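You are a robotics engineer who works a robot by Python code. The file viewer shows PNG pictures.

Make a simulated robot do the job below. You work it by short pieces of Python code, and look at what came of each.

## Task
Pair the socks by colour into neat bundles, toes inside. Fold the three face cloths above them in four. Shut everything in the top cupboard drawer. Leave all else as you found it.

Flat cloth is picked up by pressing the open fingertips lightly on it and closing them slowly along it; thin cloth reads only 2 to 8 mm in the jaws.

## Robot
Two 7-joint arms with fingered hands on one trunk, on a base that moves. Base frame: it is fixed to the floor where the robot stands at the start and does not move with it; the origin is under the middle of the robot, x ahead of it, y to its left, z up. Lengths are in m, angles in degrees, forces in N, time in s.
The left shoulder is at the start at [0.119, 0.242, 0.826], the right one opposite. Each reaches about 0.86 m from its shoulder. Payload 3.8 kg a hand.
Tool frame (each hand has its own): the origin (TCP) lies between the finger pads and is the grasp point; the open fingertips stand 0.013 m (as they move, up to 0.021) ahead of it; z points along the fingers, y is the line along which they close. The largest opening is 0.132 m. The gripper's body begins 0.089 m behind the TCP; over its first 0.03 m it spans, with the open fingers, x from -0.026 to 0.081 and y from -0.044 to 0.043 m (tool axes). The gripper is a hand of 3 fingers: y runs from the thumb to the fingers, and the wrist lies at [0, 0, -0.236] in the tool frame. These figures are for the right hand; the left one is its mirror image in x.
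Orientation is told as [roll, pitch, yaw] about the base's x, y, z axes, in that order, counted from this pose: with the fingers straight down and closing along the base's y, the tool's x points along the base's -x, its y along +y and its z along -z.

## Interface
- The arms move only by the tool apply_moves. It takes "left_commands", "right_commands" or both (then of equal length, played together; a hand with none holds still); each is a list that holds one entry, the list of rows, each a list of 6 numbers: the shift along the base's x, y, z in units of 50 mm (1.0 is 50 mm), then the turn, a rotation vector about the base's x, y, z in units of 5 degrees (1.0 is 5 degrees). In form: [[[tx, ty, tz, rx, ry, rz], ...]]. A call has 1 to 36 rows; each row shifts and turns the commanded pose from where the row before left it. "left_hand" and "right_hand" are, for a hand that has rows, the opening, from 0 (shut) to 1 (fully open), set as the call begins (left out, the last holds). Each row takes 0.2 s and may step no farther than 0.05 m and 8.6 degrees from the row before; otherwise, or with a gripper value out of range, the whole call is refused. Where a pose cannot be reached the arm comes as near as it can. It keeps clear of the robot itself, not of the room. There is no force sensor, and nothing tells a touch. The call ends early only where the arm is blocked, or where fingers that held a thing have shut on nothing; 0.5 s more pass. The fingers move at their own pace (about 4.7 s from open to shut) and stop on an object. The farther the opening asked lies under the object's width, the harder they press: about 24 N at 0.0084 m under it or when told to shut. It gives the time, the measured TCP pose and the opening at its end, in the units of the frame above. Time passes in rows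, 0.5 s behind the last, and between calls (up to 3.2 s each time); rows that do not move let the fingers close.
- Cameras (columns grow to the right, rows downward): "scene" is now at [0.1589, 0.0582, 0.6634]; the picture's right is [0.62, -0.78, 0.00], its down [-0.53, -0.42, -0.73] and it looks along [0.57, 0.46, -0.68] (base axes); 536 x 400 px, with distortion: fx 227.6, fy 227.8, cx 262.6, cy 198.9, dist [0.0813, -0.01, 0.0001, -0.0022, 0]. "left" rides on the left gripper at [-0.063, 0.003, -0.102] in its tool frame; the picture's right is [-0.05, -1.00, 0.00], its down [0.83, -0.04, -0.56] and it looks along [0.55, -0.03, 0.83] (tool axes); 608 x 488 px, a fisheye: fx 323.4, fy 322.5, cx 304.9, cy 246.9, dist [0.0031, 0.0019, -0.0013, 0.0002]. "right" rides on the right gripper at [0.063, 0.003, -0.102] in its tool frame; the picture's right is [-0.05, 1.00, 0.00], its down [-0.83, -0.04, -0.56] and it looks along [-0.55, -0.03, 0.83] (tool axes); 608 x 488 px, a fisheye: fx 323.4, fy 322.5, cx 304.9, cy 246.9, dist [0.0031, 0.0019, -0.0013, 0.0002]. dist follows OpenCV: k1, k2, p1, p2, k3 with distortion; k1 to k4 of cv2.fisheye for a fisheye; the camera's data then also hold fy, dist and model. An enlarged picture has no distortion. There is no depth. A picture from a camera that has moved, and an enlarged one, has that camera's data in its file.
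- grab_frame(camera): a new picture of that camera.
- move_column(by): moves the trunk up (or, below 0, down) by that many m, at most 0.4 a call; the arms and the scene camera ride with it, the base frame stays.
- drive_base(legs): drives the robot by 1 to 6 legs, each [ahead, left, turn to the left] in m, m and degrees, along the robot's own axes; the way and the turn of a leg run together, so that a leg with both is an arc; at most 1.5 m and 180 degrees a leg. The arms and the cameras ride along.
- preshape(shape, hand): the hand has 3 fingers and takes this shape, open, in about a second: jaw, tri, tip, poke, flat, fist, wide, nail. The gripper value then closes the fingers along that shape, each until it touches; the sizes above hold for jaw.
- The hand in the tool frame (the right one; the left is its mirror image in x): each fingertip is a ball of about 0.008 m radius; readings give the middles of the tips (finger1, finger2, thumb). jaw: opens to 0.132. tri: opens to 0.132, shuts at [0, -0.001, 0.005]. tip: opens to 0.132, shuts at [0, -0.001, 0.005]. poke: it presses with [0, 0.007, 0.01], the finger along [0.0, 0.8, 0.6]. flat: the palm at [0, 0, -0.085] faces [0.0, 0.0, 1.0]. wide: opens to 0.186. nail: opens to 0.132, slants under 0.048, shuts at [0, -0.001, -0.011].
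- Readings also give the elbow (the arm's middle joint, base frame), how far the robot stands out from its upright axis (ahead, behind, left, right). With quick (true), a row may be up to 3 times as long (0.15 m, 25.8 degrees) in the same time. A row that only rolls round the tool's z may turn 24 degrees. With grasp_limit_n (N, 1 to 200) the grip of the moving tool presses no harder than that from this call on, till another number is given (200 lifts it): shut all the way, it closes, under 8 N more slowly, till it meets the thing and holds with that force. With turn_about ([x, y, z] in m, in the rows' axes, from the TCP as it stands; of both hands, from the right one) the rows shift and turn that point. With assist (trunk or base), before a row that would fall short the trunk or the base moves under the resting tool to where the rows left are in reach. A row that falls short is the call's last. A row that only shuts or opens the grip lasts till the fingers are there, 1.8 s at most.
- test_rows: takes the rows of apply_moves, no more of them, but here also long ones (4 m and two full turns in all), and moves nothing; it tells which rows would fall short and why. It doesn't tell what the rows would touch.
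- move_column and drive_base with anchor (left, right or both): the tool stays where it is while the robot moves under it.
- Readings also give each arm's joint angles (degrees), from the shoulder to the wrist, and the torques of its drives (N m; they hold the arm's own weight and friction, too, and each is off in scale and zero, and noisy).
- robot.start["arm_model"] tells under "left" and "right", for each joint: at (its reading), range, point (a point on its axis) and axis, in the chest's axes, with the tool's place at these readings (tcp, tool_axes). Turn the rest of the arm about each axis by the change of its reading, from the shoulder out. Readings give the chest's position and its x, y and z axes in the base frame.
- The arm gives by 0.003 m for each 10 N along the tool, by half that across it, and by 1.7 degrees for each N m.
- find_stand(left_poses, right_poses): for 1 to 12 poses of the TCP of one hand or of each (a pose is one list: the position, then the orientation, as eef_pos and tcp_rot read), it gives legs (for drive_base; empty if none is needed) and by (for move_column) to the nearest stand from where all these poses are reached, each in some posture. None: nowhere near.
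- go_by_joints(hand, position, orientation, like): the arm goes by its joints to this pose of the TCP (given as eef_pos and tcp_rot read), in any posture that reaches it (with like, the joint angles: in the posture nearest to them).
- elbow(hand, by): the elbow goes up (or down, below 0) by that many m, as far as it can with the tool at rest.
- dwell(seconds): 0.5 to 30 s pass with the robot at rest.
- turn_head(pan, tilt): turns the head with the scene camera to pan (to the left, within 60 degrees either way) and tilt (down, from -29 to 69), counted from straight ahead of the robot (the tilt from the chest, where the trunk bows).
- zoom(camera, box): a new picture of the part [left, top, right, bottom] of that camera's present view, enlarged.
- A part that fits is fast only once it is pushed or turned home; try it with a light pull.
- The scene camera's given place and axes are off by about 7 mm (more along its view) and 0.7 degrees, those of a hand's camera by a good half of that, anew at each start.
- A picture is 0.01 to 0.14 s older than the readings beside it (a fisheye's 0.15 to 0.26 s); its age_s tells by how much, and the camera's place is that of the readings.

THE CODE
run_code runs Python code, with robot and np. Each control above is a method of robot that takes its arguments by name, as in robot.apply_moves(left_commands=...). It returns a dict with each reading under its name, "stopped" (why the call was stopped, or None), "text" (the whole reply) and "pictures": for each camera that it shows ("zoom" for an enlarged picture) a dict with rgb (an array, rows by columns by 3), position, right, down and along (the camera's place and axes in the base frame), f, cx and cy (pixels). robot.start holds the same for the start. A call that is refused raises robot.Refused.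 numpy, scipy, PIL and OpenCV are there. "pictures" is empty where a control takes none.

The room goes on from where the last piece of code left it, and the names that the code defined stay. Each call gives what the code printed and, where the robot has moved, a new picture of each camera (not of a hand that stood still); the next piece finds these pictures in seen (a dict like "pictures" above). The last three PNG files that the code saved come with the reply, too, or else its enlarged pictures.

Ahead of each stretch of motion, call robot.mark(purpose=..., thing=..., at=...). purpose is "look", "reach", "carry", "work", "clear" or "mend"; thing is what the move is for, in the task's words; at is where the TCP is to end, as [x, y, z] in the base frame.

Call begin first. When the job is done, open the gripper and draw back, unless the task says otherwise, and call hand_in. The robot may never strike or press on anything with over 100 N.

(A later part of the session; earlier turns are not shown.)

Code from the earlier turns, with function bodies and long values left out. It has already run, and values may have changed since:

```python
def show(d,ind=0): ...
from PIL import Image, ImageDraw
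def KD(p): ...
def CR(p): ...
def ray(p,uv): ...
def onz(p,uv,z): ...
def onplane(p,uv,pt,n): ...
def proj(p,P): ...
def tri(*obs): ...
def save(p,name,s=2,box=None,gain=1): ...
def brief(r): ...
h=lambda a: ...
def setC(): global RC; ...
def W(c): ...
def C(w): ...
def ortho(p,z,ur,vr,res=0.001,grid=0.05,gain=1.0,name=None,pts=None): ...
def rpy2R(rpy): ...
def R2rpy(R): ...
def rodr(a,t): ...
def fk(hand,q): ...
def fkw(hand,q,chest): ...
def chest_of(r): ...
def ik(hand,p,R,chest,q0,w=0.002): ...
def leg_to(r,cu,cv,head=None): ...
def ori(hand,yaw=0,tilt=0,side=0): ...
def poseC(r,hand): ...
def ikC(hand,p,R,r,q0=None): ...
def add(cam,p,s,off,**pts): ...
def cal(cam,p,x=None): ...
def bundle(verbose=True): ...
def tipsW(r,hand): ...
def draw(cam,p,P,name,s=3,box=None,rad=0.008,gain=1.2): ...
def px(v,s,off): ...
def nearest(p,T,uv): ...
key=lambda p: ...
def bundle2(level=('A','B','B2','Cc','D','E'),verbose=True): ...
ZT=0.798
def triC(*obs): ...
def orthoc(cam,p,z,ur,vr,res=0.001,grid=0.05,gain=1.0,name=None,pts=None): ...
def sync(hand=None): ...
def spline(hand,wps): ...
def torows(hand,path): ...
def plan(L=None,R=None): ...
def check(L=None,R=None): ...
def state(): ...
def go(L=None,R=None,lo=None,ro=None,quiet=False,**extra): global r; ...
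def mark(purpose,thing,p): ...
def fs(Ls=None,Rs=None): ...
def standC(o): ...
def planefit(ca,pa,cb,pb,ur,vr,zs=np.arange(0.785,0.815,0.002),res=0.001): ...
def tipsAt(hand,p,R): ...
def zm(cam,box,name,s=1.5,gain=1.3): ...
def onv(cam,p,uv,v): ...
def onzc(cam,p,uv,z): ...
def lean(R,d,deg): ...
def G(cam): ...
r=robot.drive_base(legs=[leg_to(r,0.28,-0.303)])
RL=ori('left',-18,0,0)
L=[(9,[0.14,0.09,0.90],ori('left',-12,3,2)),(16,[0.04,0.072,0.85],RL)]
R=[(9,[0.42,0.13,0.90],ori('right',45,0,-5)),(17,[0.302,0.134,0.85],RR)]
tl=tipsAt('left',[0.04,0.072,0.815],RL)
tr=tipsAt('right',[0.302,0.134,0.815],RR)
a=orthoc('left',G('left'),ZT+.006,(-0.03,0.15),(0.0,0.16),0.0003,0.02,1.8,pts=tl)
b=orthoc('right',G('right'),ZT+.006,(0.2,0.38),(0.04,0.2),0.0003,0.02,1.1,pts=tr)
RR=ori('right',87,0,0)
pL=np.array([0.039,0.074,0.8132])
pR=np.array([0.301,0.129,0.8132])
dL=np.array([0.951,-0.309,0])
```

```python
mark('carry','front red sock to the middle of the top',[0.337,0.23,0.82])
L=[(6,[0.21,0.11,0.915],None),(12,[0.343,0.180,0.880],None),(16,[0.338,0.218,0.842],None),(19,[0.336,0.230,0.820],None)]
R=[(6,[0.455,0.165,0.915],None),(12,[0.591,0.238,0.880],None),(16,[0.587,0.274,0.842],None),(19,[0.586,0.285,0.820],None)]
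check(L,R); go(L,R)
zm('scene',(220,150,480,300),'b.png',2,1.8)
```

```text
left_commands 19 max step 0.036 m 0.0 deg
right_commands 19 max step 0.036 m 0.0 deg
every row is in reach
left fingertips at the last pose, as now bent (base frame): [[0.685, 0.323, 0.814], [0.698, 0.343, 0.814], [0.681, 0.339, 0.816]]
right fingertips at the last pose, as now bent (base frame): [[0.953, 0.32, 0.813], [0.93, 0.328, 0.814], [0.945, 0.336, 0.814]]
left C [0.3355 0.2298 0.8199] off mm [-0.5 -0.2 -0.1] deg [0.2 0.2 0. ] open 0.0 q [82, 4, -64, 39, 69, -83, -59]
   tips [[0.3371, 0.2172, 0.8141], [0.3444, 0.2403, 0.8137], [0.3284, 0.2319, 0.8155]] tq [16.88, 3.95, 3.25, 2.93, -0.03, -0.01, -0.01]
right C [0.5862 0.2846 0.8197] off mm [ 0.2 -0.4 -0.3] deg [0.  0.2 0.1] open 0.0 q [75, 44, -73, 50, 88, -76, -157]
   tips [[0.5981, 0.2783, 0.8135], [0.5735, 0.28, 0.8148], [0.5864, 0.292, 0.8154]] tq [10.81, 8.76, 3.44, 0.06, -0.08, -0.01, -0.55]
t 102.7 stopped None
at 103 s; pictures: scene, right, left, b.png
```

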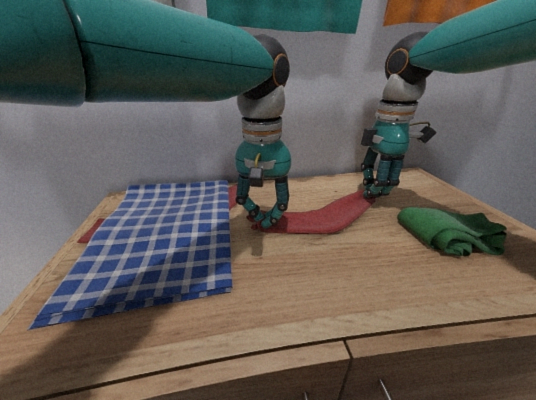

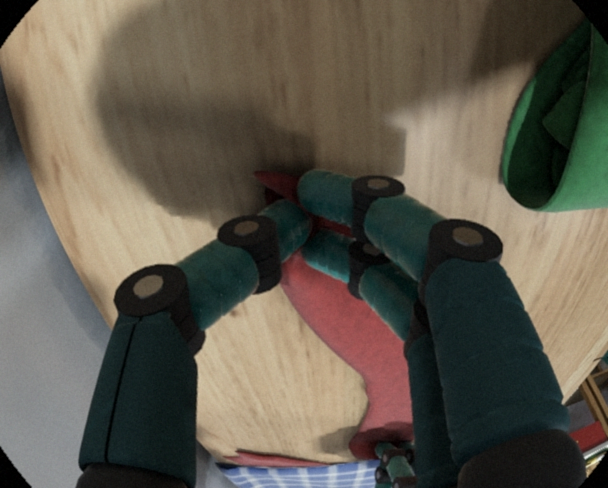

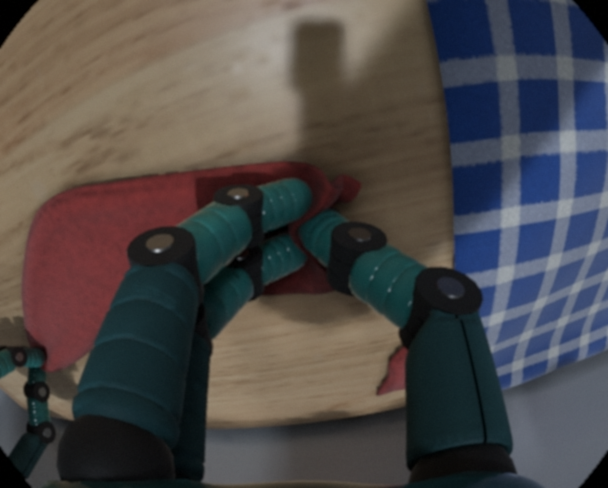

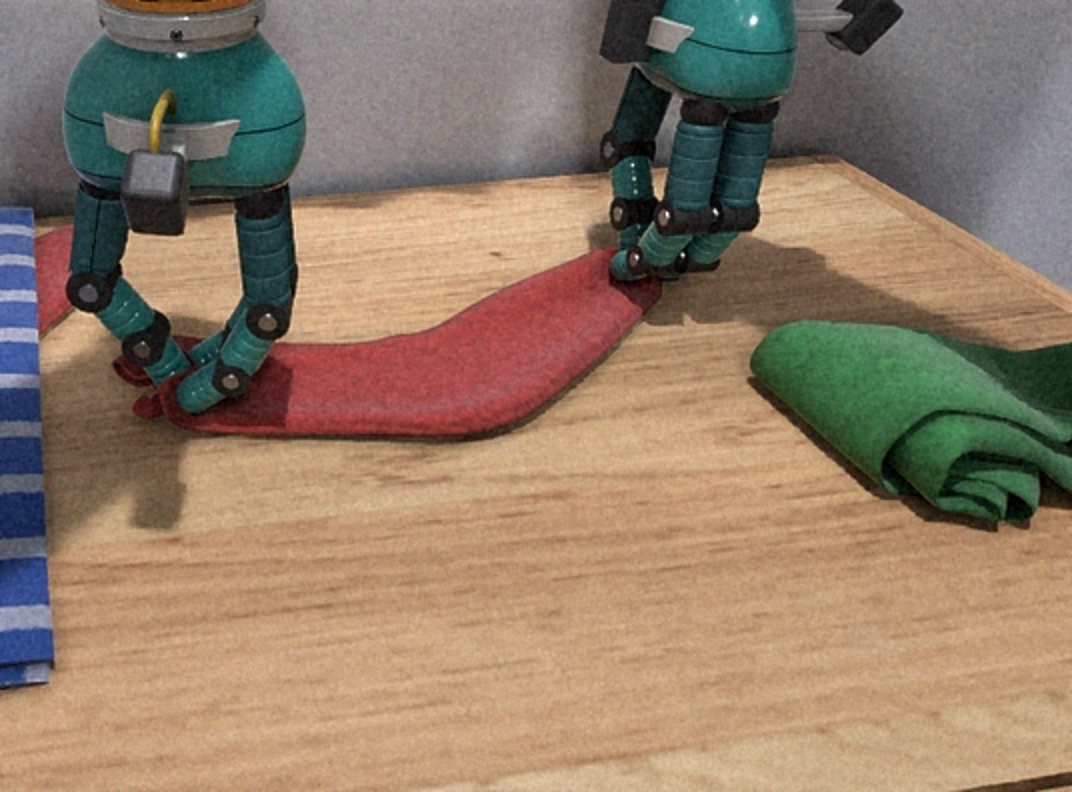

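```python
mark('clear','front red sock',[0.29,0.245,0.86])
Ls=lean(ori('left',-18,0,0),-dL,14); Ls=lean(Ls,[0,1,0],6)
L=[(3,[0.330,0.232,0.8215],lean(ori('left',-18,0,0),-dL,5)),(9,[0.292,0.244,0.8235],Ls),(12,[0.275,0.25,0.86],Ls)]
R=[(1,[0.586,0.285,0.8175],None),(7,[0.587,0.288,0.8175],None),(12,[0.58,0.29,0.865],ori('right',75,3,0))]
check(L,R); go(L,R,lo=0.018,ro=0.03,quiet=True)
RL=ori('left',0,20,0); RR=ori('right',0,28,-3)
L=[(6,[0.16,0.29,0.885],ori('left',-8,14,-5)),(13,[0.075,0.345,0.855],RL)]
R=[(6,[0.46,0.31,0.885],ori('right',42,14,-3)),(14,[0.315,0.345,0.85],RR)]
check(L,R)
mark('reach','rear red sock, and the towel to hold it still',[0.31,0.355,0.815])
go(L,R)
tl=tipsAt('left',[0.075,0.36,0.82],RL); tr=tipsAt('right',[0.311,0.356,0.815],RR); print(tr)
a=orthoc('left',G('left'),ZT+.012,(-0.03,0.15),(0.27,0.43),0.0003,0.02,1.8,pts=tl)
b=orthoc('right',G('right'),ZT+.006,(0.22,0.40),(0.27,0.43),0.0003,0.02,1.3,pts=tr)
Image.fromarray(np.hstack([a,b[:a.shape[0]]])).save('a.png')
```

```text
left_commands 12 max step 0.019 m 2.7 deg
right_commands 12 max step 0.014 m 3.7 deg
every row is in reach
left fingertips at the last pose, as now bent (base frame): [[0.63, 0.358, 0.852], [0.642, 0.379, 0.854], [0.626, 0.374, 0.858]]
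right fingertips at the last pose, as now bent (base frame): [[0.946, 0.325, 0.858], [0.926, 0.337, 0.859], [0.942, 0.342, 0.86]]
left_commands 14 max step 0.028 m 3.1 deg
right_commands 14 max step 0.027 m 7.6 deg
every row is in reach
left fingertips at the last pose, as now bent (base frame): [[0.476, 0.497, 0.846], [0.482, 0.518, 0.854], [0.444, 0.516, 0.851]]
right fingertips at the last pose, as now bent (base frame): [[0.67, 0.45, 0.84], [0.675, 0.47, 0.852], [0.718, 0.449, 0.844]]
left C [0.0745 0.3438 0.8547] off mm [-0.5 -1.2 -0.3] deg [ 0.1 -0.1 -0.1] open 0.0195 q [70, 39, -57, 63, 60, -71, -53]
   tips [[0.0913, 0.3345, 0.8456], [0.0921, 0.3572, 0.8541], [0.0569, 0.3446, 0.8512]] tq [17.39, 6.83, 4.98, 2.62, -0.17, 0.19, 0.03]
right C [0.3156 0.3444 0.8496] off mm [ 0.6 -0.6 -0.4] deg [0.  0.  0.1] open 0.03 q [80, 23, -73, 60, 56, -62, -31]
   tips [[0.2922, 0.3361, 0.8401], [0.2928, 0.3569, 0.8511], [0.3397, 0.3474, 0.8448]] tq [11.75, 6.05, 3.98, 1.03, -0.55, 0.1, -0.48]
t 109.6 stopped None
[[0.2876 0.3477 0.8055]
 [0.2882 0.3685 0.8165]
 [0.3351 0.359  0.8102]]
at 110 s; pictures: scene, right, left, a.png
```

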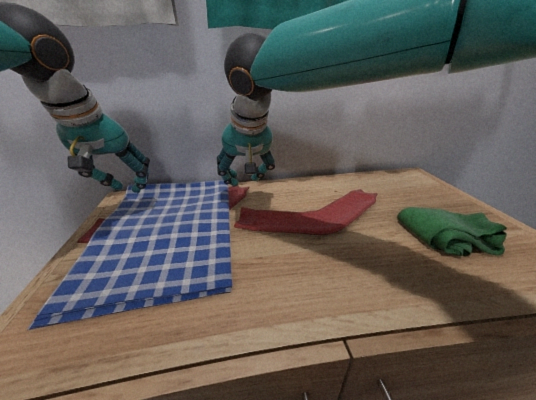

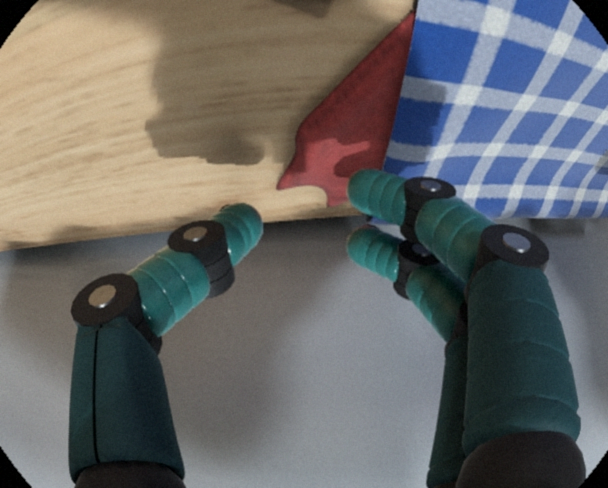

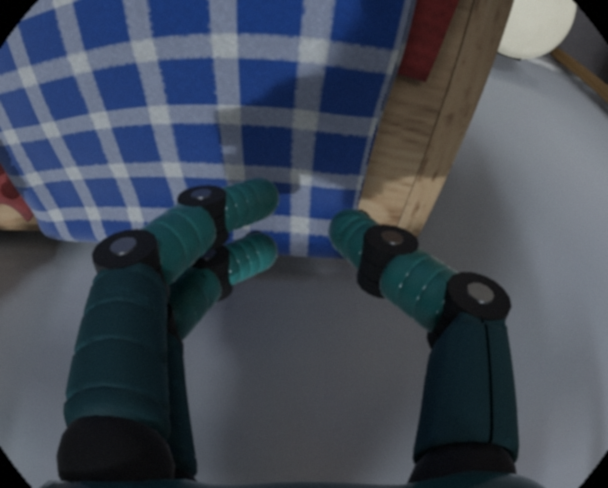

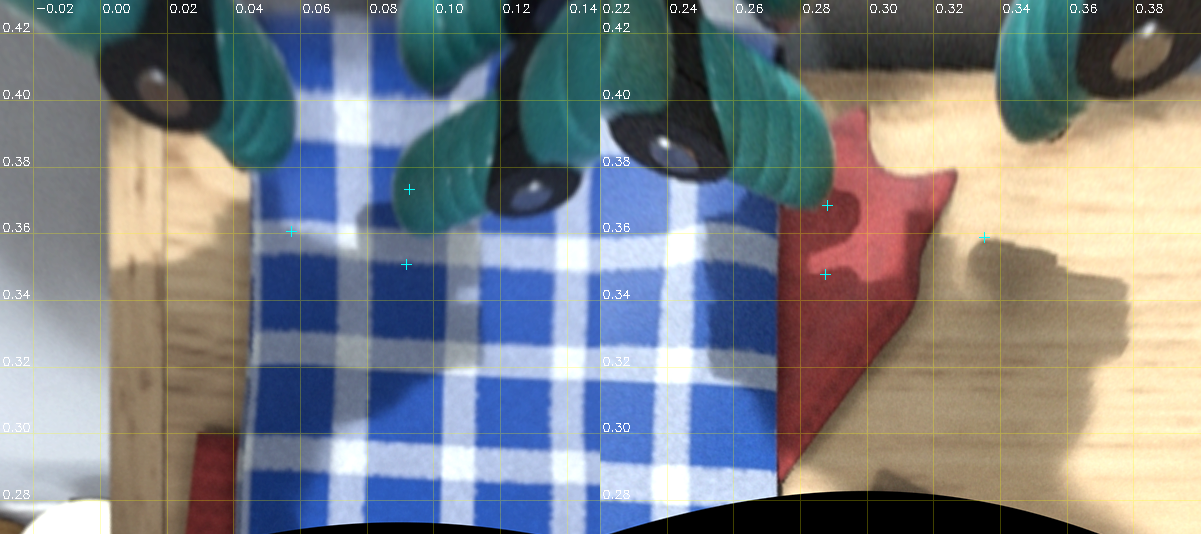

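```python
RR=ori('right',0,28,-9); RL=ori('left',0,20,7)
pR=np.array([0.312,0.357,0.8165]); pL=np.array([0.075,0.358,0.8205])
print(tipsAt('right',pR,RR),tipsAt('left',pL,RL))
check([(4,pL+[0,-0.003,0.008],RL),(7,pL,RL)],[(4,pR+[0.002,-0.003,0.008],RR),(7,pR,RR)])
go([(4,pL+[0,-0.003,0.008],RL),(7,pL,RL)],[(4,pR+[0.002,-0.003,0.008],RR),(7,pR,RR)])
zm('right',(200,80,450,320),'c.png',1.2,1.5); zm('scene',(90,130,330,260),'b.png',2,1.8)
```

```text
[[0.288  0.3481 0.8093]
 [0.2891 0.369  0.8203]
 [0.3354 0.3606 0.8093]] [[0.0926 0.3484 0.8134]
 [0.0928 0.3711 0.822 ]
 [0.058  0.3592 0.815 ]]
left_commands 7 max step 0.009 m 2.4 deg
right_commands 7 max step 0.009 m 2.0 deg
every row is in reach
left fingertips at the last pose, as now bent (base frame): [[0.479, 0.509, 0.814], [0.485, 0.531, 0.822], [0.448, 0.529, 0.815]]
right fingertips at the last pose, as now bent (base frame): [[0.669, 0.462, 0.809], [0.675, 0.482, 0.82], [0.718, 0.462, 0.809]]
left C [0.075  0.3572 0.8207] off mm [-0.  -0.8  0.2] deg [-0.2  0.3 -0.1] open 0.0195 q [68, 36, -54, 53, 65, -64, -62]
   tips [[0.0925, 0.3475, 0.8136], [0.0928, 0.3702, 0.8221], [0.0579, 0.3584, 0.8153]] tq [17.36, 6.4, 4.54, 2.68, -0.03, 0.34, 0.0]
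right C [0.3131 0.3569 0.8182] off mm [ 1.1 -0.1  1.7] deg [ 0.3 -0.3  0.1] open 0.0304 q [76, 22, -71, 53, 58, -53, -37]
   tips [[0.2892, 0.348, 0.8109], [0.2902, 0.3688, 0.822], [0.3365, 0.3605, 0.8112]] tq [10.39, 4.55, 2.88, 0.94, 0.09, 0.18, -0.42]
t 111.1 stopped None
at 111 s; pictures: scene, right, left, c.png, b.png
```

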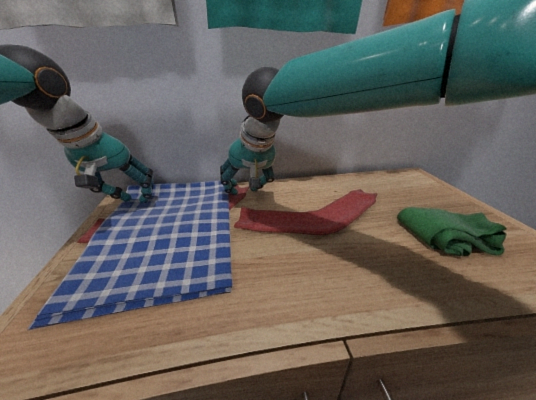

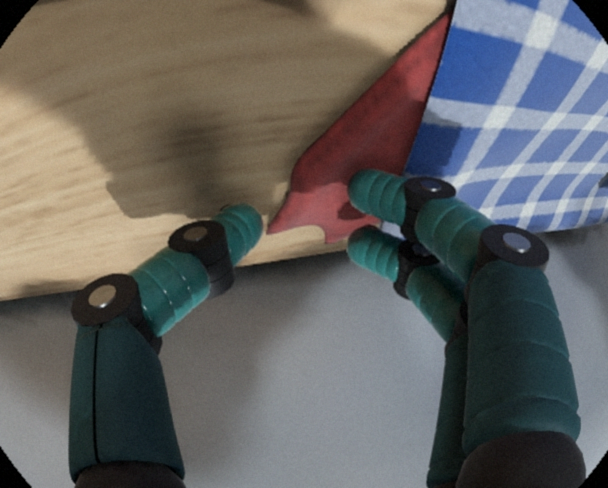

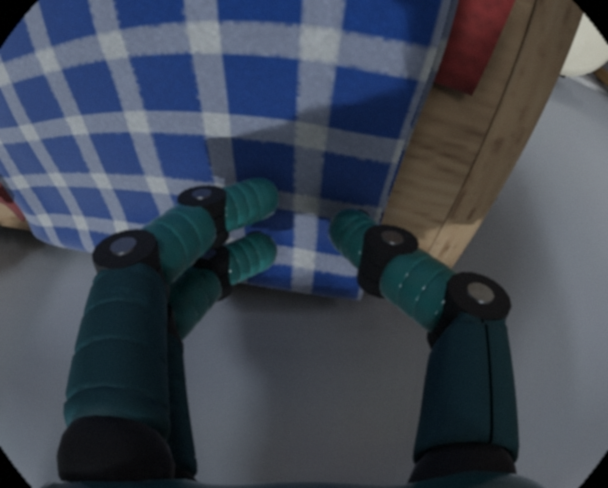

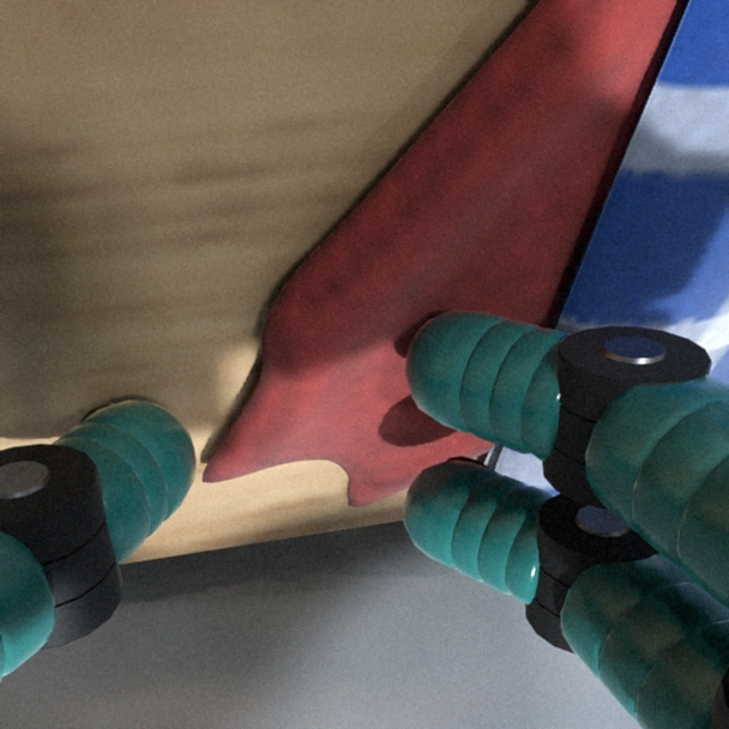

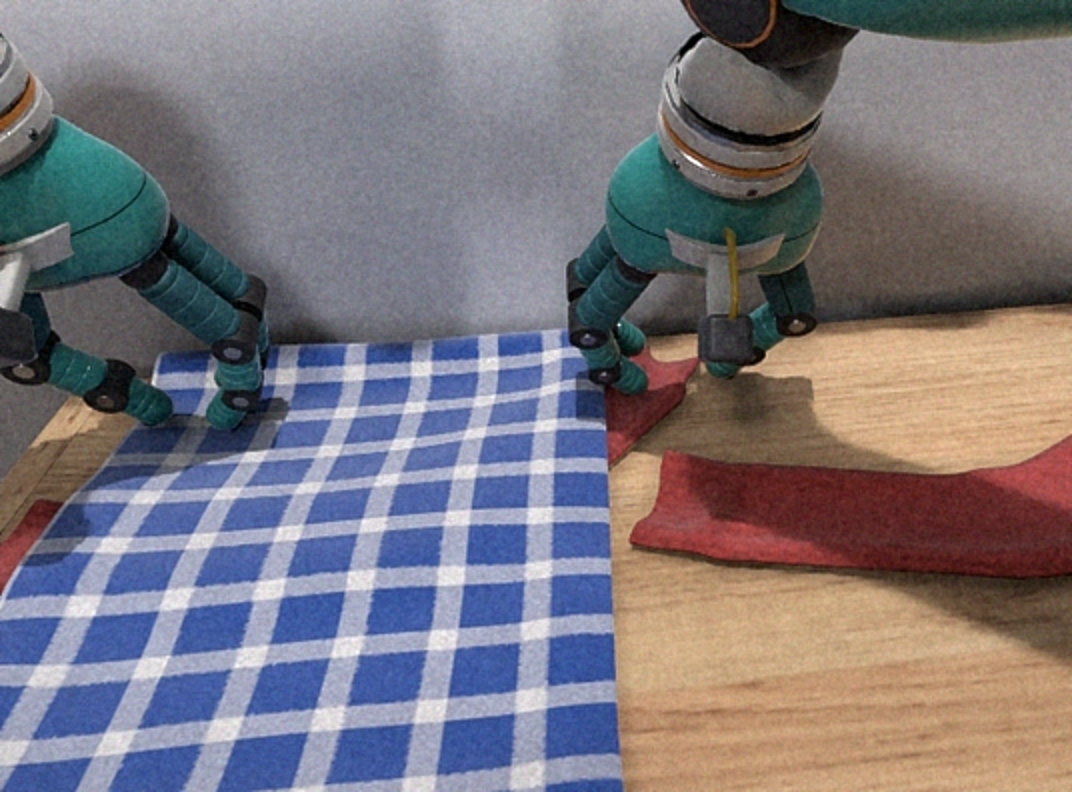

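```python
RR=ori('right',0,28,-16)
mark('carry','rear red sock out from under the towel',[0.62,0.36,0.83])
go([(3,pL-[0,0,0.002],None)],[(6,pR+[0.002,0,-0.001],RR),(7,None,None)],ro=0,quiet=True); print(r['right_fingertips'])
go(R=[(2,pR+[0.008,0,0.006],None),(9,[0.40,0.362,0.826],ori('right',0,28,-14))])
zm('right',(200,80,450,320),'c.png',1.2,1.5); zm('scene',(90,130,330,260),'b.png',2,1.8)
```

```text
[[0.0124, 0.0072, 0.0076], [-0.012, 0.0031, 0.0055], [0.0, -0.006, 0.005]]
left C [0.0747 0.357  0.8191] off mm [-0.3 -1.   0.6] deg [-0.1 -0.  -0.1] open 0.0191 q [68, 36, -54, 54, 65, -64, -62]
   tips [[0.0923, 0.3474, 0.8121], [0.0926, 0.37, 0.8206], [0.0577, 0.3582, 0.8136]] tq [16.04, 5.55, 3.82, 2.32, 0.1, 0.2, 0.04]
right C [0.4006 0.3618 0.8252] off mm [ 0.6 -0.2 -0.8] deg [0.1 0.2 0.1] open 0.0 q [71, 35, -67, 62, 66, -49, -46]
   tips [[0.4001, 0.3542, 0.8146], [0.4012, 0.3751, 0.8258], [0.3997, 0.3633, 0.8237]] tq [11.36, 7.64, 4.35, 1.0, -0.26, 0.25, -0.57]
t 115.5 stopped None
at 115 s; pictures: scene, right, c.png, b.png
```

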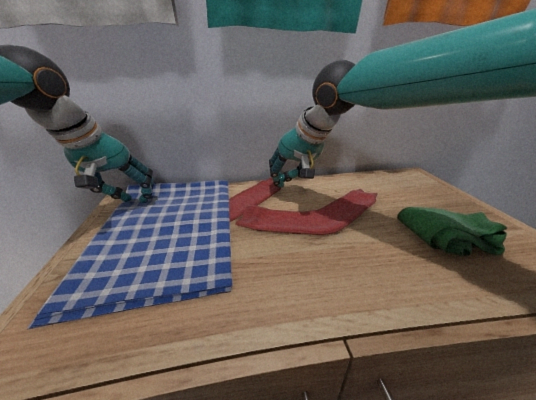

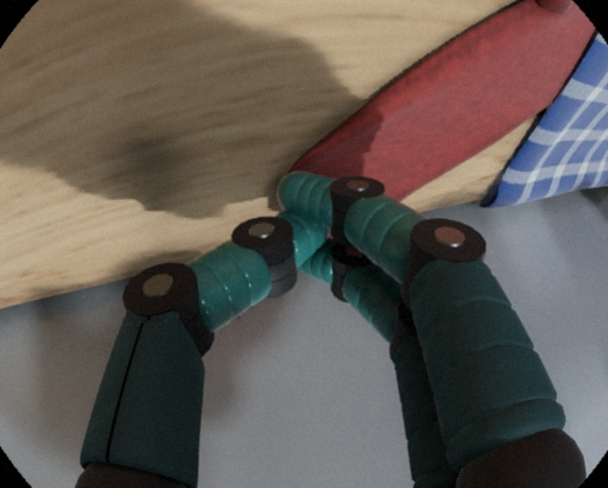

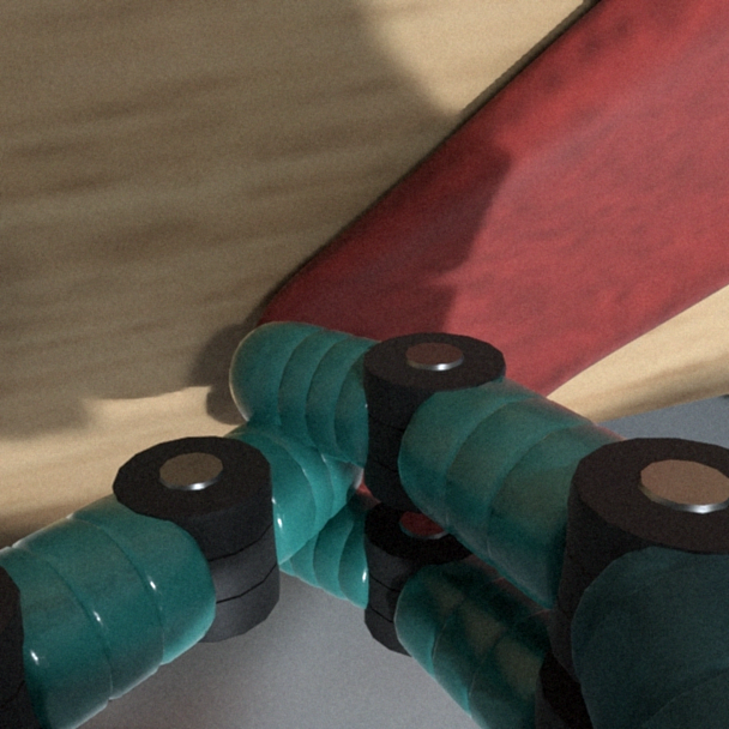

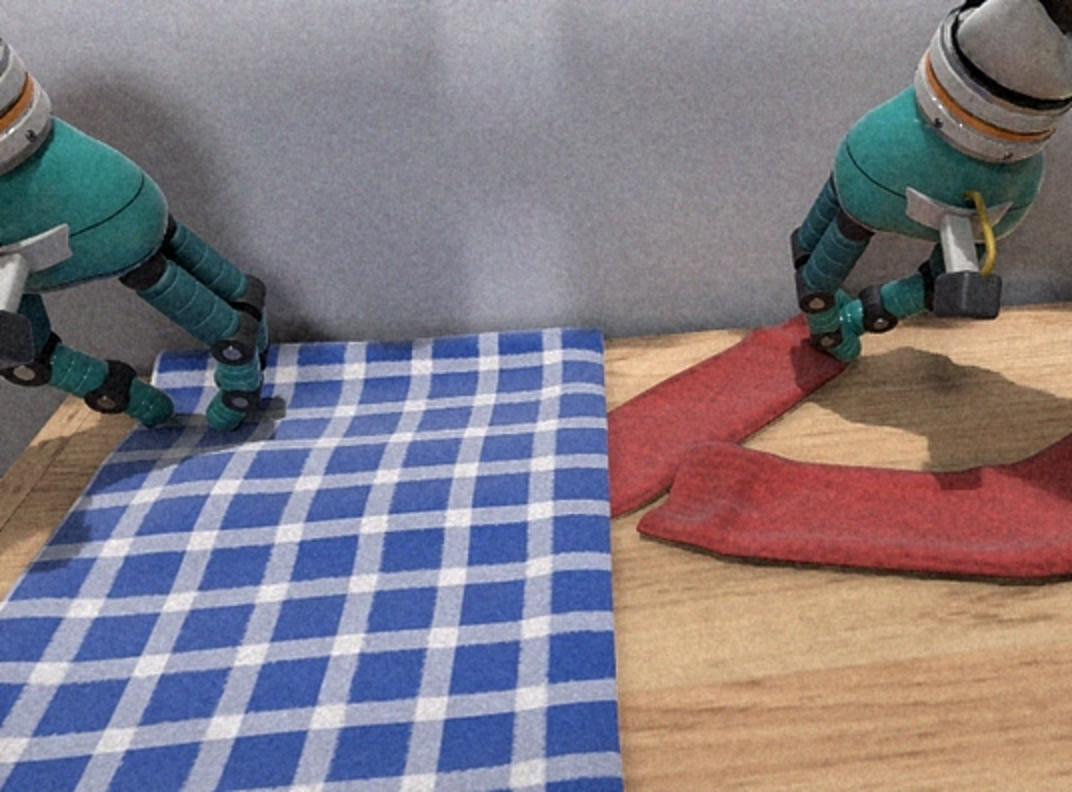

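```python
a=orthoc('scene',robot.zoom(camera='scene',box=[200,160,400,260])['pictures']['zoom'],ZT+.006,(0.2,0.66),(0.13,0.43),0.0004,0.02,1.6,'a.png')
zm('scene',(220,150,320,230),'b.png',2,1.8)
zm('left',(0,60,200,260),'c.png',1.5,2)
```

```text
at 115 s; pictures: a.png, b.png, c.png
```

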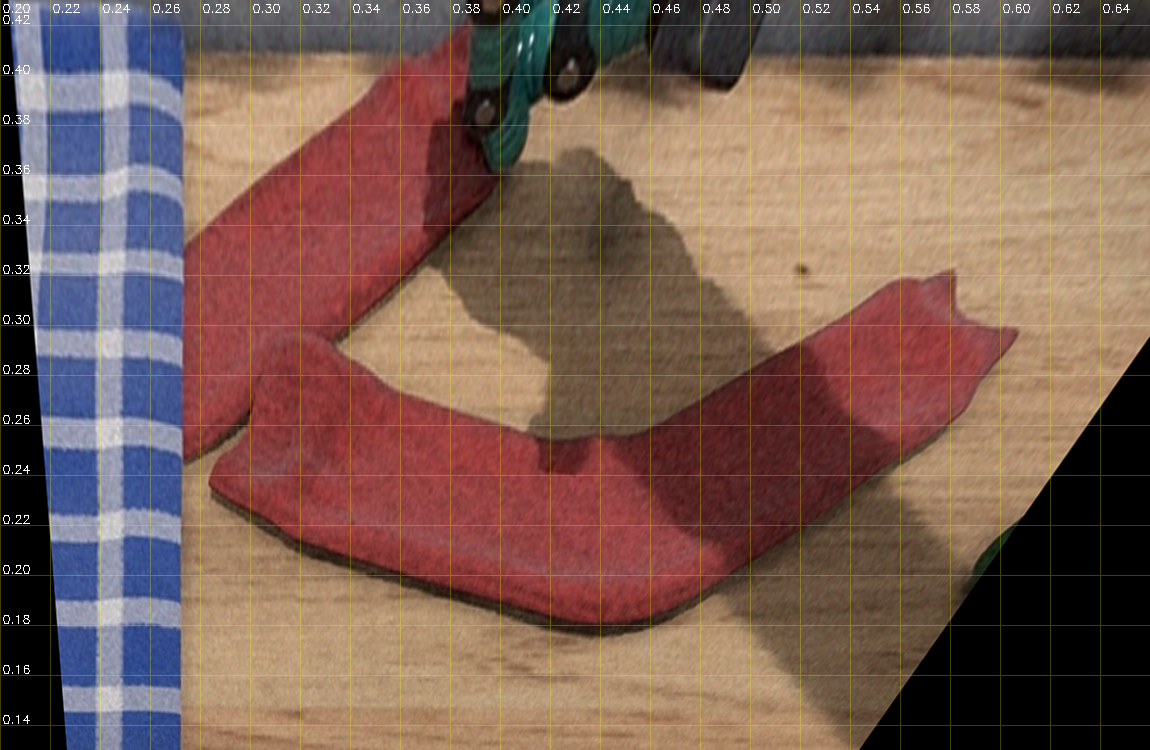

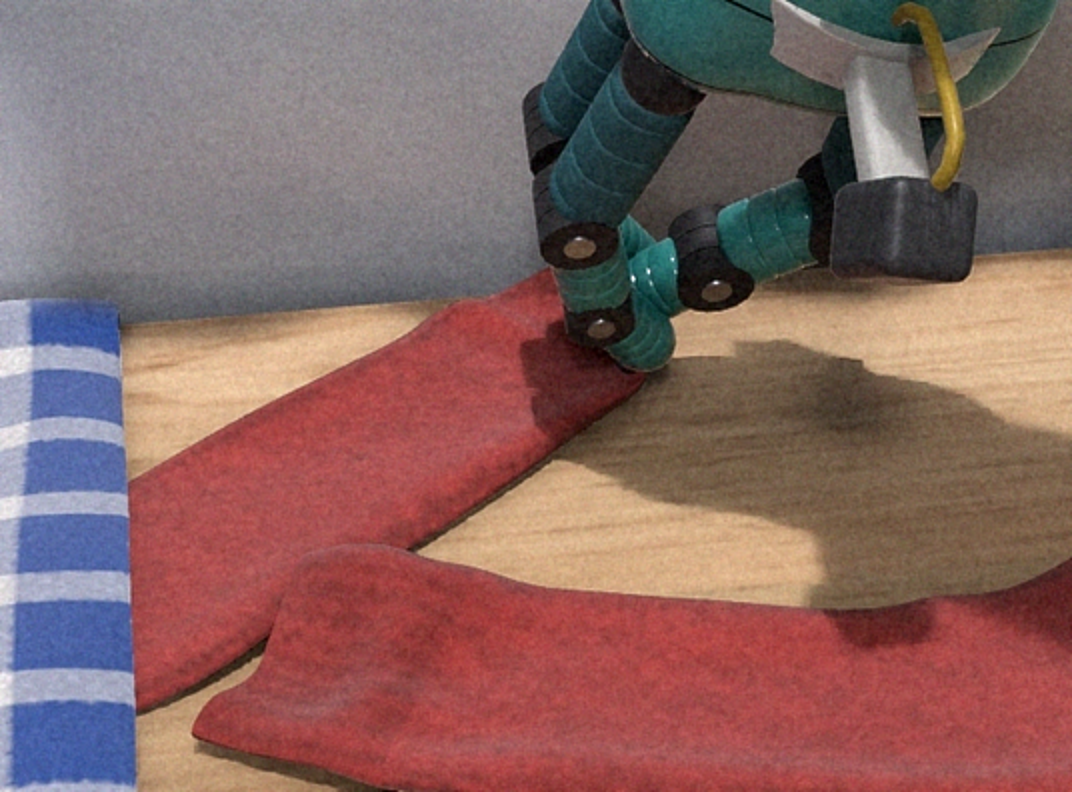

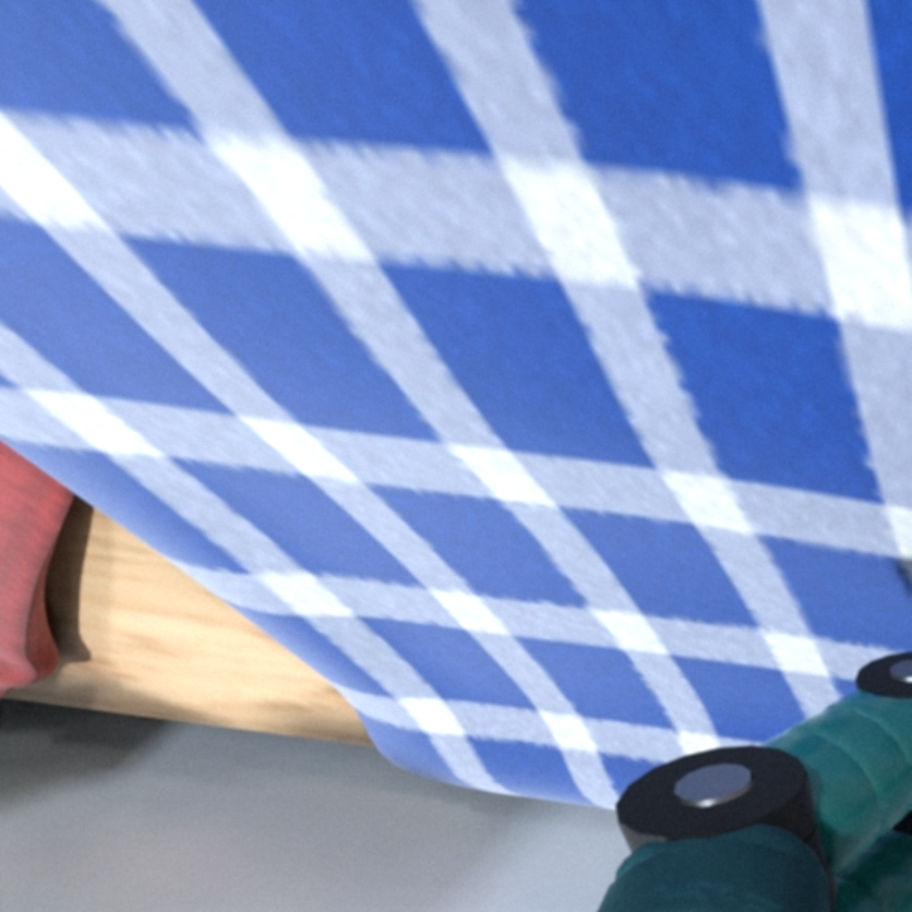

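```python
go(R=[(4,[0.392,0.372,0.862],None),(8,[0.385,0.378,0.91],None)])
zm('scene',(190,100,390,250),'b.png',2,1.8)
```

```text
left C [0.0751 0.3568 0.8193] off mm [ 0.1 -1.2  0.8] deg [-0.1  0.1 -0.1] open 0.0183 q [68, 36, -54, 53, 65, -63, -62]
   tips [[0.0926, 0.3472, 0.8122], [0.0929, 0.3698, 0.8207], [0.058, 0.358, 0.8138]] tq [15.65, 5.88, 3.4, 2.64, 0.21, 0.14, 0.03]
right C [0.3863 0.3771 0.9094] off mm [ 1.3 -0.9 -0.6] deg [ 0.1  0.2 -0. ] open 0.0 q [79, 36, -66, 62, 71, -56, -47]
   tips [[0.3819, 0.3686, 0.8998], [0.3832, 0.3893, 0.9115], [0.3854, 0.3786, 0.9079]] tq [11.48, 7.4, 4.36, 0.76, -0.14, 0.43, -0.57]
t 117.5 stopped None
at 118 s; pictures: scene, right, b.png
```

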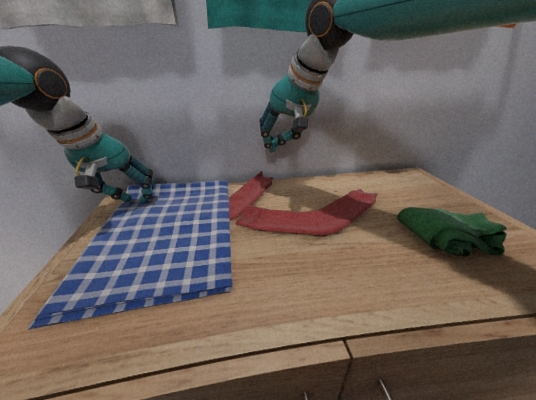

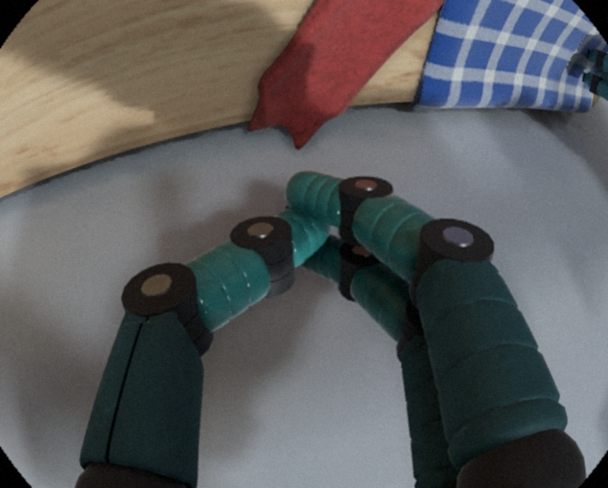

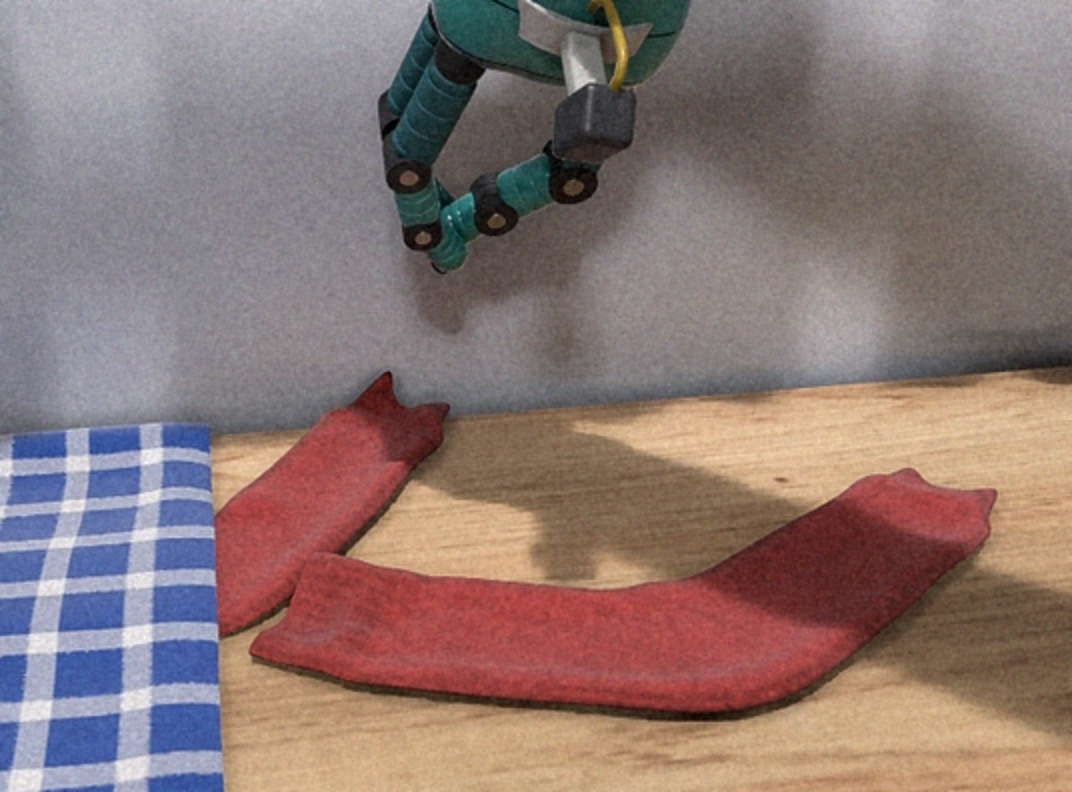

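```python
a=orthoc('right',seen['right'],ZT+.006,(0.22,0.46),(0.27,0.45),0.0004,0.02,1.4)
b=orthoc('scene',robot.zoom(camera='scene',box=[200,160,400,260])['pictures']['zoom'],ZT+.006,(0.22,0.46),(0.21,0.45),0.0004,0.02,1.6)
Image.fromarray(np.vstack([a,b])).save('a.png')
for tl,sd in ((15,-10),(18,-8),(20,-8),(22,-6)):
    print(tl,sd,ikC('right',[0.335,0.355,0.815],ori('right',20,tl,sd),r,r['right_joint angles']))
```

```text
15 -10 (array([ 80.3556,  15.0287, -66.2319,  30.1216,  77.2   , -60.7919,
       -80.6766]), np.float64(2.7600500029918567e-05), np.float64(0.003798204994446123))
18 -8 (array([ 79.7629,  17.8113, -69.9209,  37.9715,  73.6851, -59.0263,
       -73.1793]), np.float64(1.5303001096274773e-05), np.float64(0.0021175500332313883))
20 -8 (array([ 79.1475,  19.8052, -71.4361,  42.6661,  71.7327, -57.3477,
       -69.2927]), np.float64(1.0925501433959067e-05), np.float64(0.0014959769522050587))
22 -6 (array([ 79.4099,  20.3946, -73.6754,  45.6054,  68.5616, -56.8857,
       -64.73  ]), np.float64(8.340381316572815e-06), np.float64(0.0010909715236894697))
at 118 s; pictures: a.png
```

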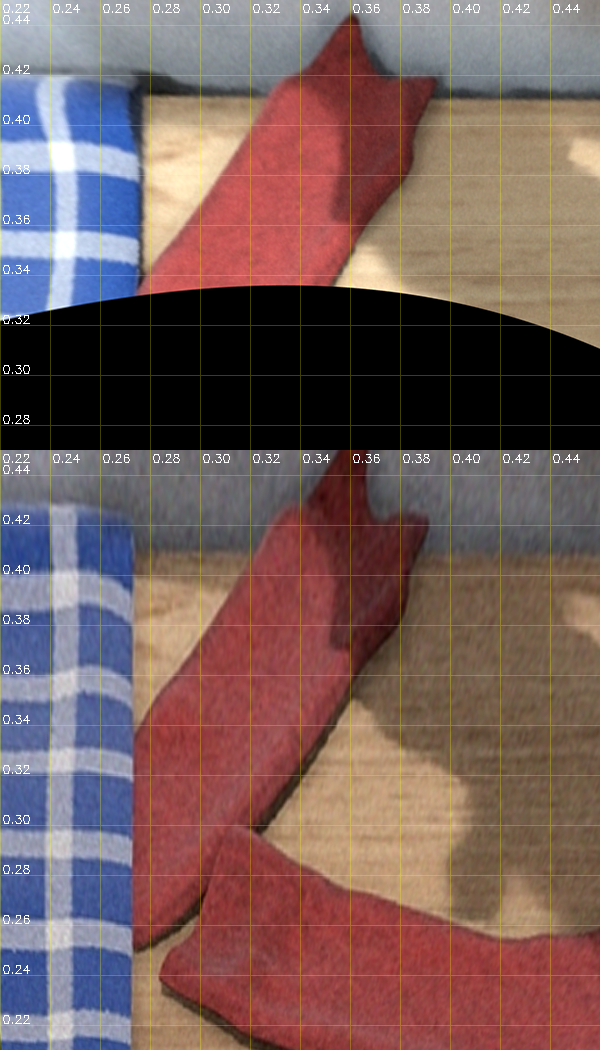

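```python
def nomtips(op):
    y=op/2+0.0086; return np.array([[0.012,y-0.0003,0.005],[-0.012,y-0.0003,0.005],[0,-y-0.0004,0.0042]])
def level(R,op,dz=0.0):
    """roll about the tool's x so that the thumb stands dz above the lower finger; gives R and the TCP's height over the lower tip's middle"""
    best=None
    for a in np.arange(-30,30,0.25):
        Ra=R@rodr([1,0,0],np.radians(a)); T=nomtips(op)@Ra.T; e=abs(T[2,2]-T[:2,2].min()-dz)
        if best is None or e<best[0]: best=(e,Ra,-T[:,2].min(),a)
    return best[1],best[2]
RR,hh=level(ori('right',20,19,-5),0.04,-0.001); pR=np.array([0.342,0.373,0.8075+hh]); print(RR[:,2],hh,nomtips(0.04)@RR.T+pR)
mark('mend','rear red sock, which slipped',pR)
Rw=[(7,pR+[0.005,-0.004,0.025],RR),(9,pR+[0.001,-0.001,0.007],RR),(11,pR,RR)]
check(R=Rw); go(R=Rw,ro=0.04)
go(R=[(8,pR+[0,0,0.0005],None),(9,None,None)],ro=0,quiet=True); print(r['right_fingertips'])
mark('carry','rear red sock out from under the towel',[0.36,0.375,0.90])
go(R=[(3,pR+[0.002,0,0.025],None),(8,[0.355,0.378,0.905],ori('right',15,24,-8))])
zm('scene',(190,100,390,250),'b.png',2,1.8); zm('right',(200,80,450,320),'c.png',1.2,1.5)
```

```text
[-0.2157  0.2751 -0.9369] 0.006851471796496232 [[0.3188 0.3531 0.8085]
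 [0.311  0.3743 0.8165]
 [0.3678 0.3851 0.8075]]
right_commands 11 max step 0.015 m 5.0 deg
every row is in reach
right fingertips at the last pose, as now bent (base frame): [[0.728, 0.463, 0.806], [0.725, 0.486, 0.813], [0.729, 0.474, 0.813]]
left C [0.0751 0.3565 0.8193] off mm [ 0.1 -1.5  0.8] deg [-0.  -0.  -0.1] open 0.0179 q [68, 35, -54, 53, 65, -63, -62]
   tips [[0.0926, 0.3468, 0.8123], [0.0929, 0.3695, 0.8208], [0.0572, 0.3586, 0.8123]] tq [15.09, 5.48, 3.31, 2.49, 0.28, -0.17, 0.07]
right C [0.3441 0.3731 0.8182] off mm [2.1 0.1 3.8] deg [ 0.4  0.  -0.3] open 0.0402 q [84, 8, -63, 9, 85, -57, -98]
   tips [[0.3215, 0.3534, 0.8123], [0.313, 0.3742, 0.8192], [0.3688, 0.3841, 0.812]] tq [8.29, 4.06, 0.24, 0.46, 0.4, -0.16, -0.51]
t 120.9 stopped None
[[0.0125, 0.0094, 0.0026], [-0.0122, 0.0056, 0.0068], [0.0, -0.0046, 0.0045]]
left C [0.0751 0.3569 0.8192] off mm [ 0.1 -1.1  0.7] deg [-0.1 -0.  -0.1] open 0.0187 q [68, 36, -54, 53, 65, -64, -62]
   tips [[0.0926, 0.3472, 0.8122], [0.0929, 0.3699, 0.8207], [0.0578, 0.3588, 0.8131]] tq [15.76, 5.99, 3.57, 2.31, 0.1, 0.17, 0.02]
right C [0.3554 0.3772 0.9043] off mm [ 0.4 -0.8 -0.7] deg [0.  0.1 0.3] open 0.0 q [84, 27, -67, 52, 70, -63, -62]
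   tips [[0.3489, 0.3648, 0.8969], [0.3462, 0.3891, 0.9035], [0.3592, 0.3803, 0.9001]] tq [11.42, 6.8, 3.96, 1.11, -0.34, 0.25, -0.47]
t 128.0 stopped None
at 129 s; pictures: scene, right, b.png, c.png
```

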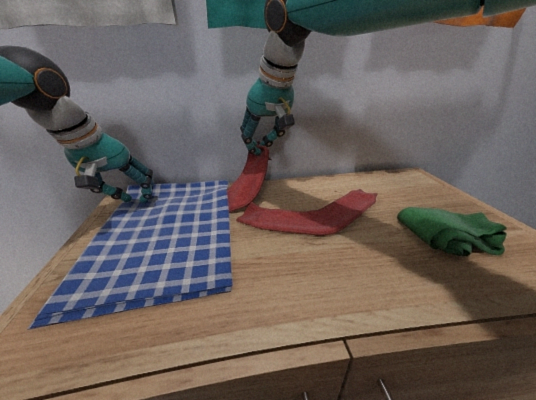

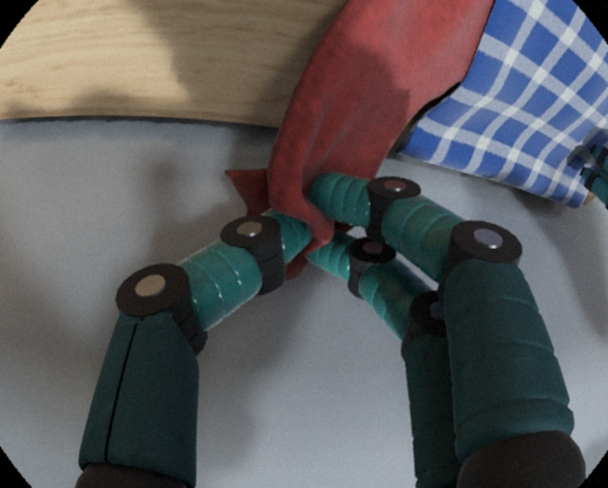

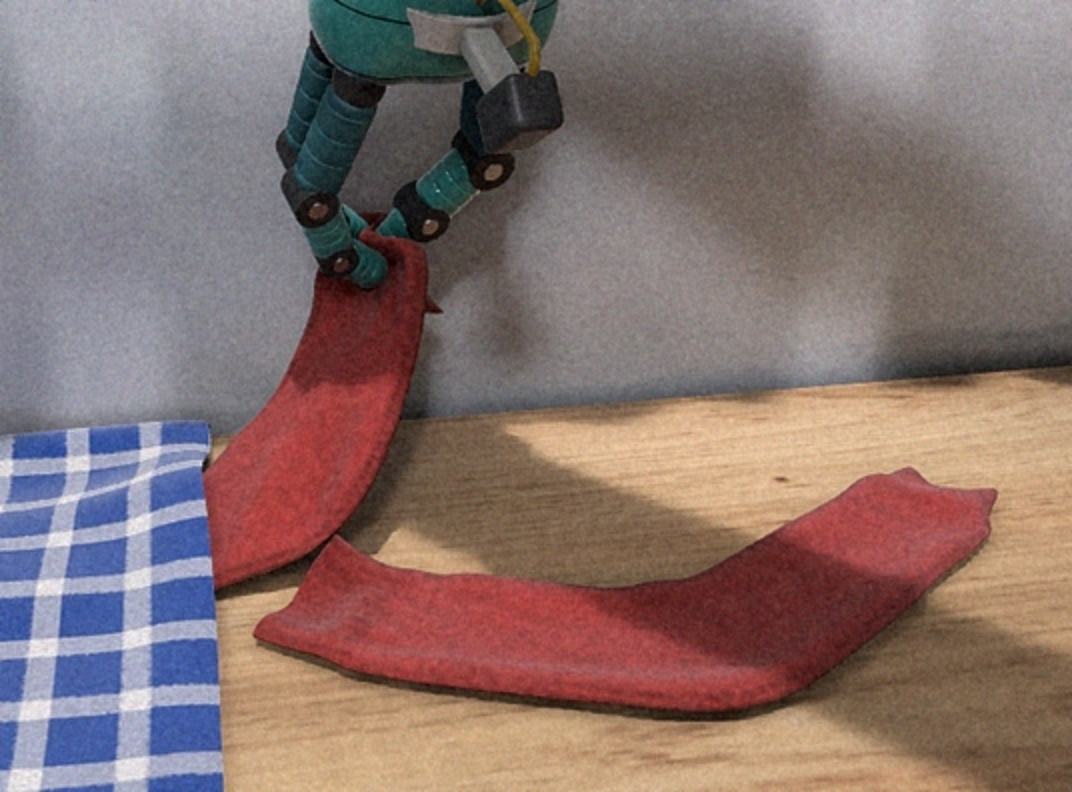

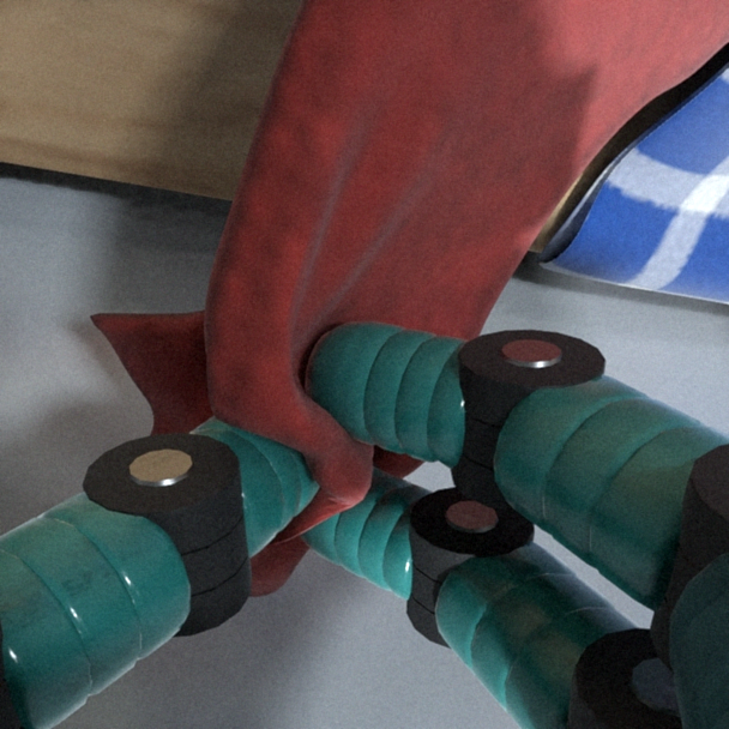

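```python
Rw=[(7,[0.44,0.385,0.94],ori('right',8,24,-6)),(13,[0.515,0.385,0.935],ori('right',5,24,-4))]
check(R=Rw); go(R=Rw)
zm('scene',(190,100,390,250),'b.png',2,1.8)
```

```text
right_commands 13 max step 0.018 m 1.3 deg
every row is in reach
right fingertips at the last pose, as now bent (base frame): [[0.888, 0.435, 0.927], [0.895, 0.458, 0.933], [0.904, 0.444, 0.93]]
left C [0.0747 0.3569 0.8191] off mm [-0.3 -1.1  0.6] deg [-0.1 -0.  -0.1] open 0.0191 q [68, 36, -54, 54, 65, -64, -62]
   tips [[0.0922, 0.3472, 0.8121], [0.0925, 0.3699, 0.8206], [0.0574, 0.3588, 0.813]] tq [15.73, 5.74, 3.61, 2.19, 0.09, 0.15, 0.02]
right C [0.5149 0.384  0.9343] off mm [-0.1 -1.  -0.7] deg [-0.1  0.2  0. ] open 0.0 q [80, 44, -64, 58, 74, -66, -64]
   tips [[0.5063, 0.3728, 0.9271], [0.508, 0.3974, 0.9333], [0.5192, 0.3863, 0.93]] tq [11.26, 8.51, 4.19, 0.41, -0.25, 0.2, -0.49]
t 132.3 stopped None
at 133 s; pictures: scene, right, b.png
```

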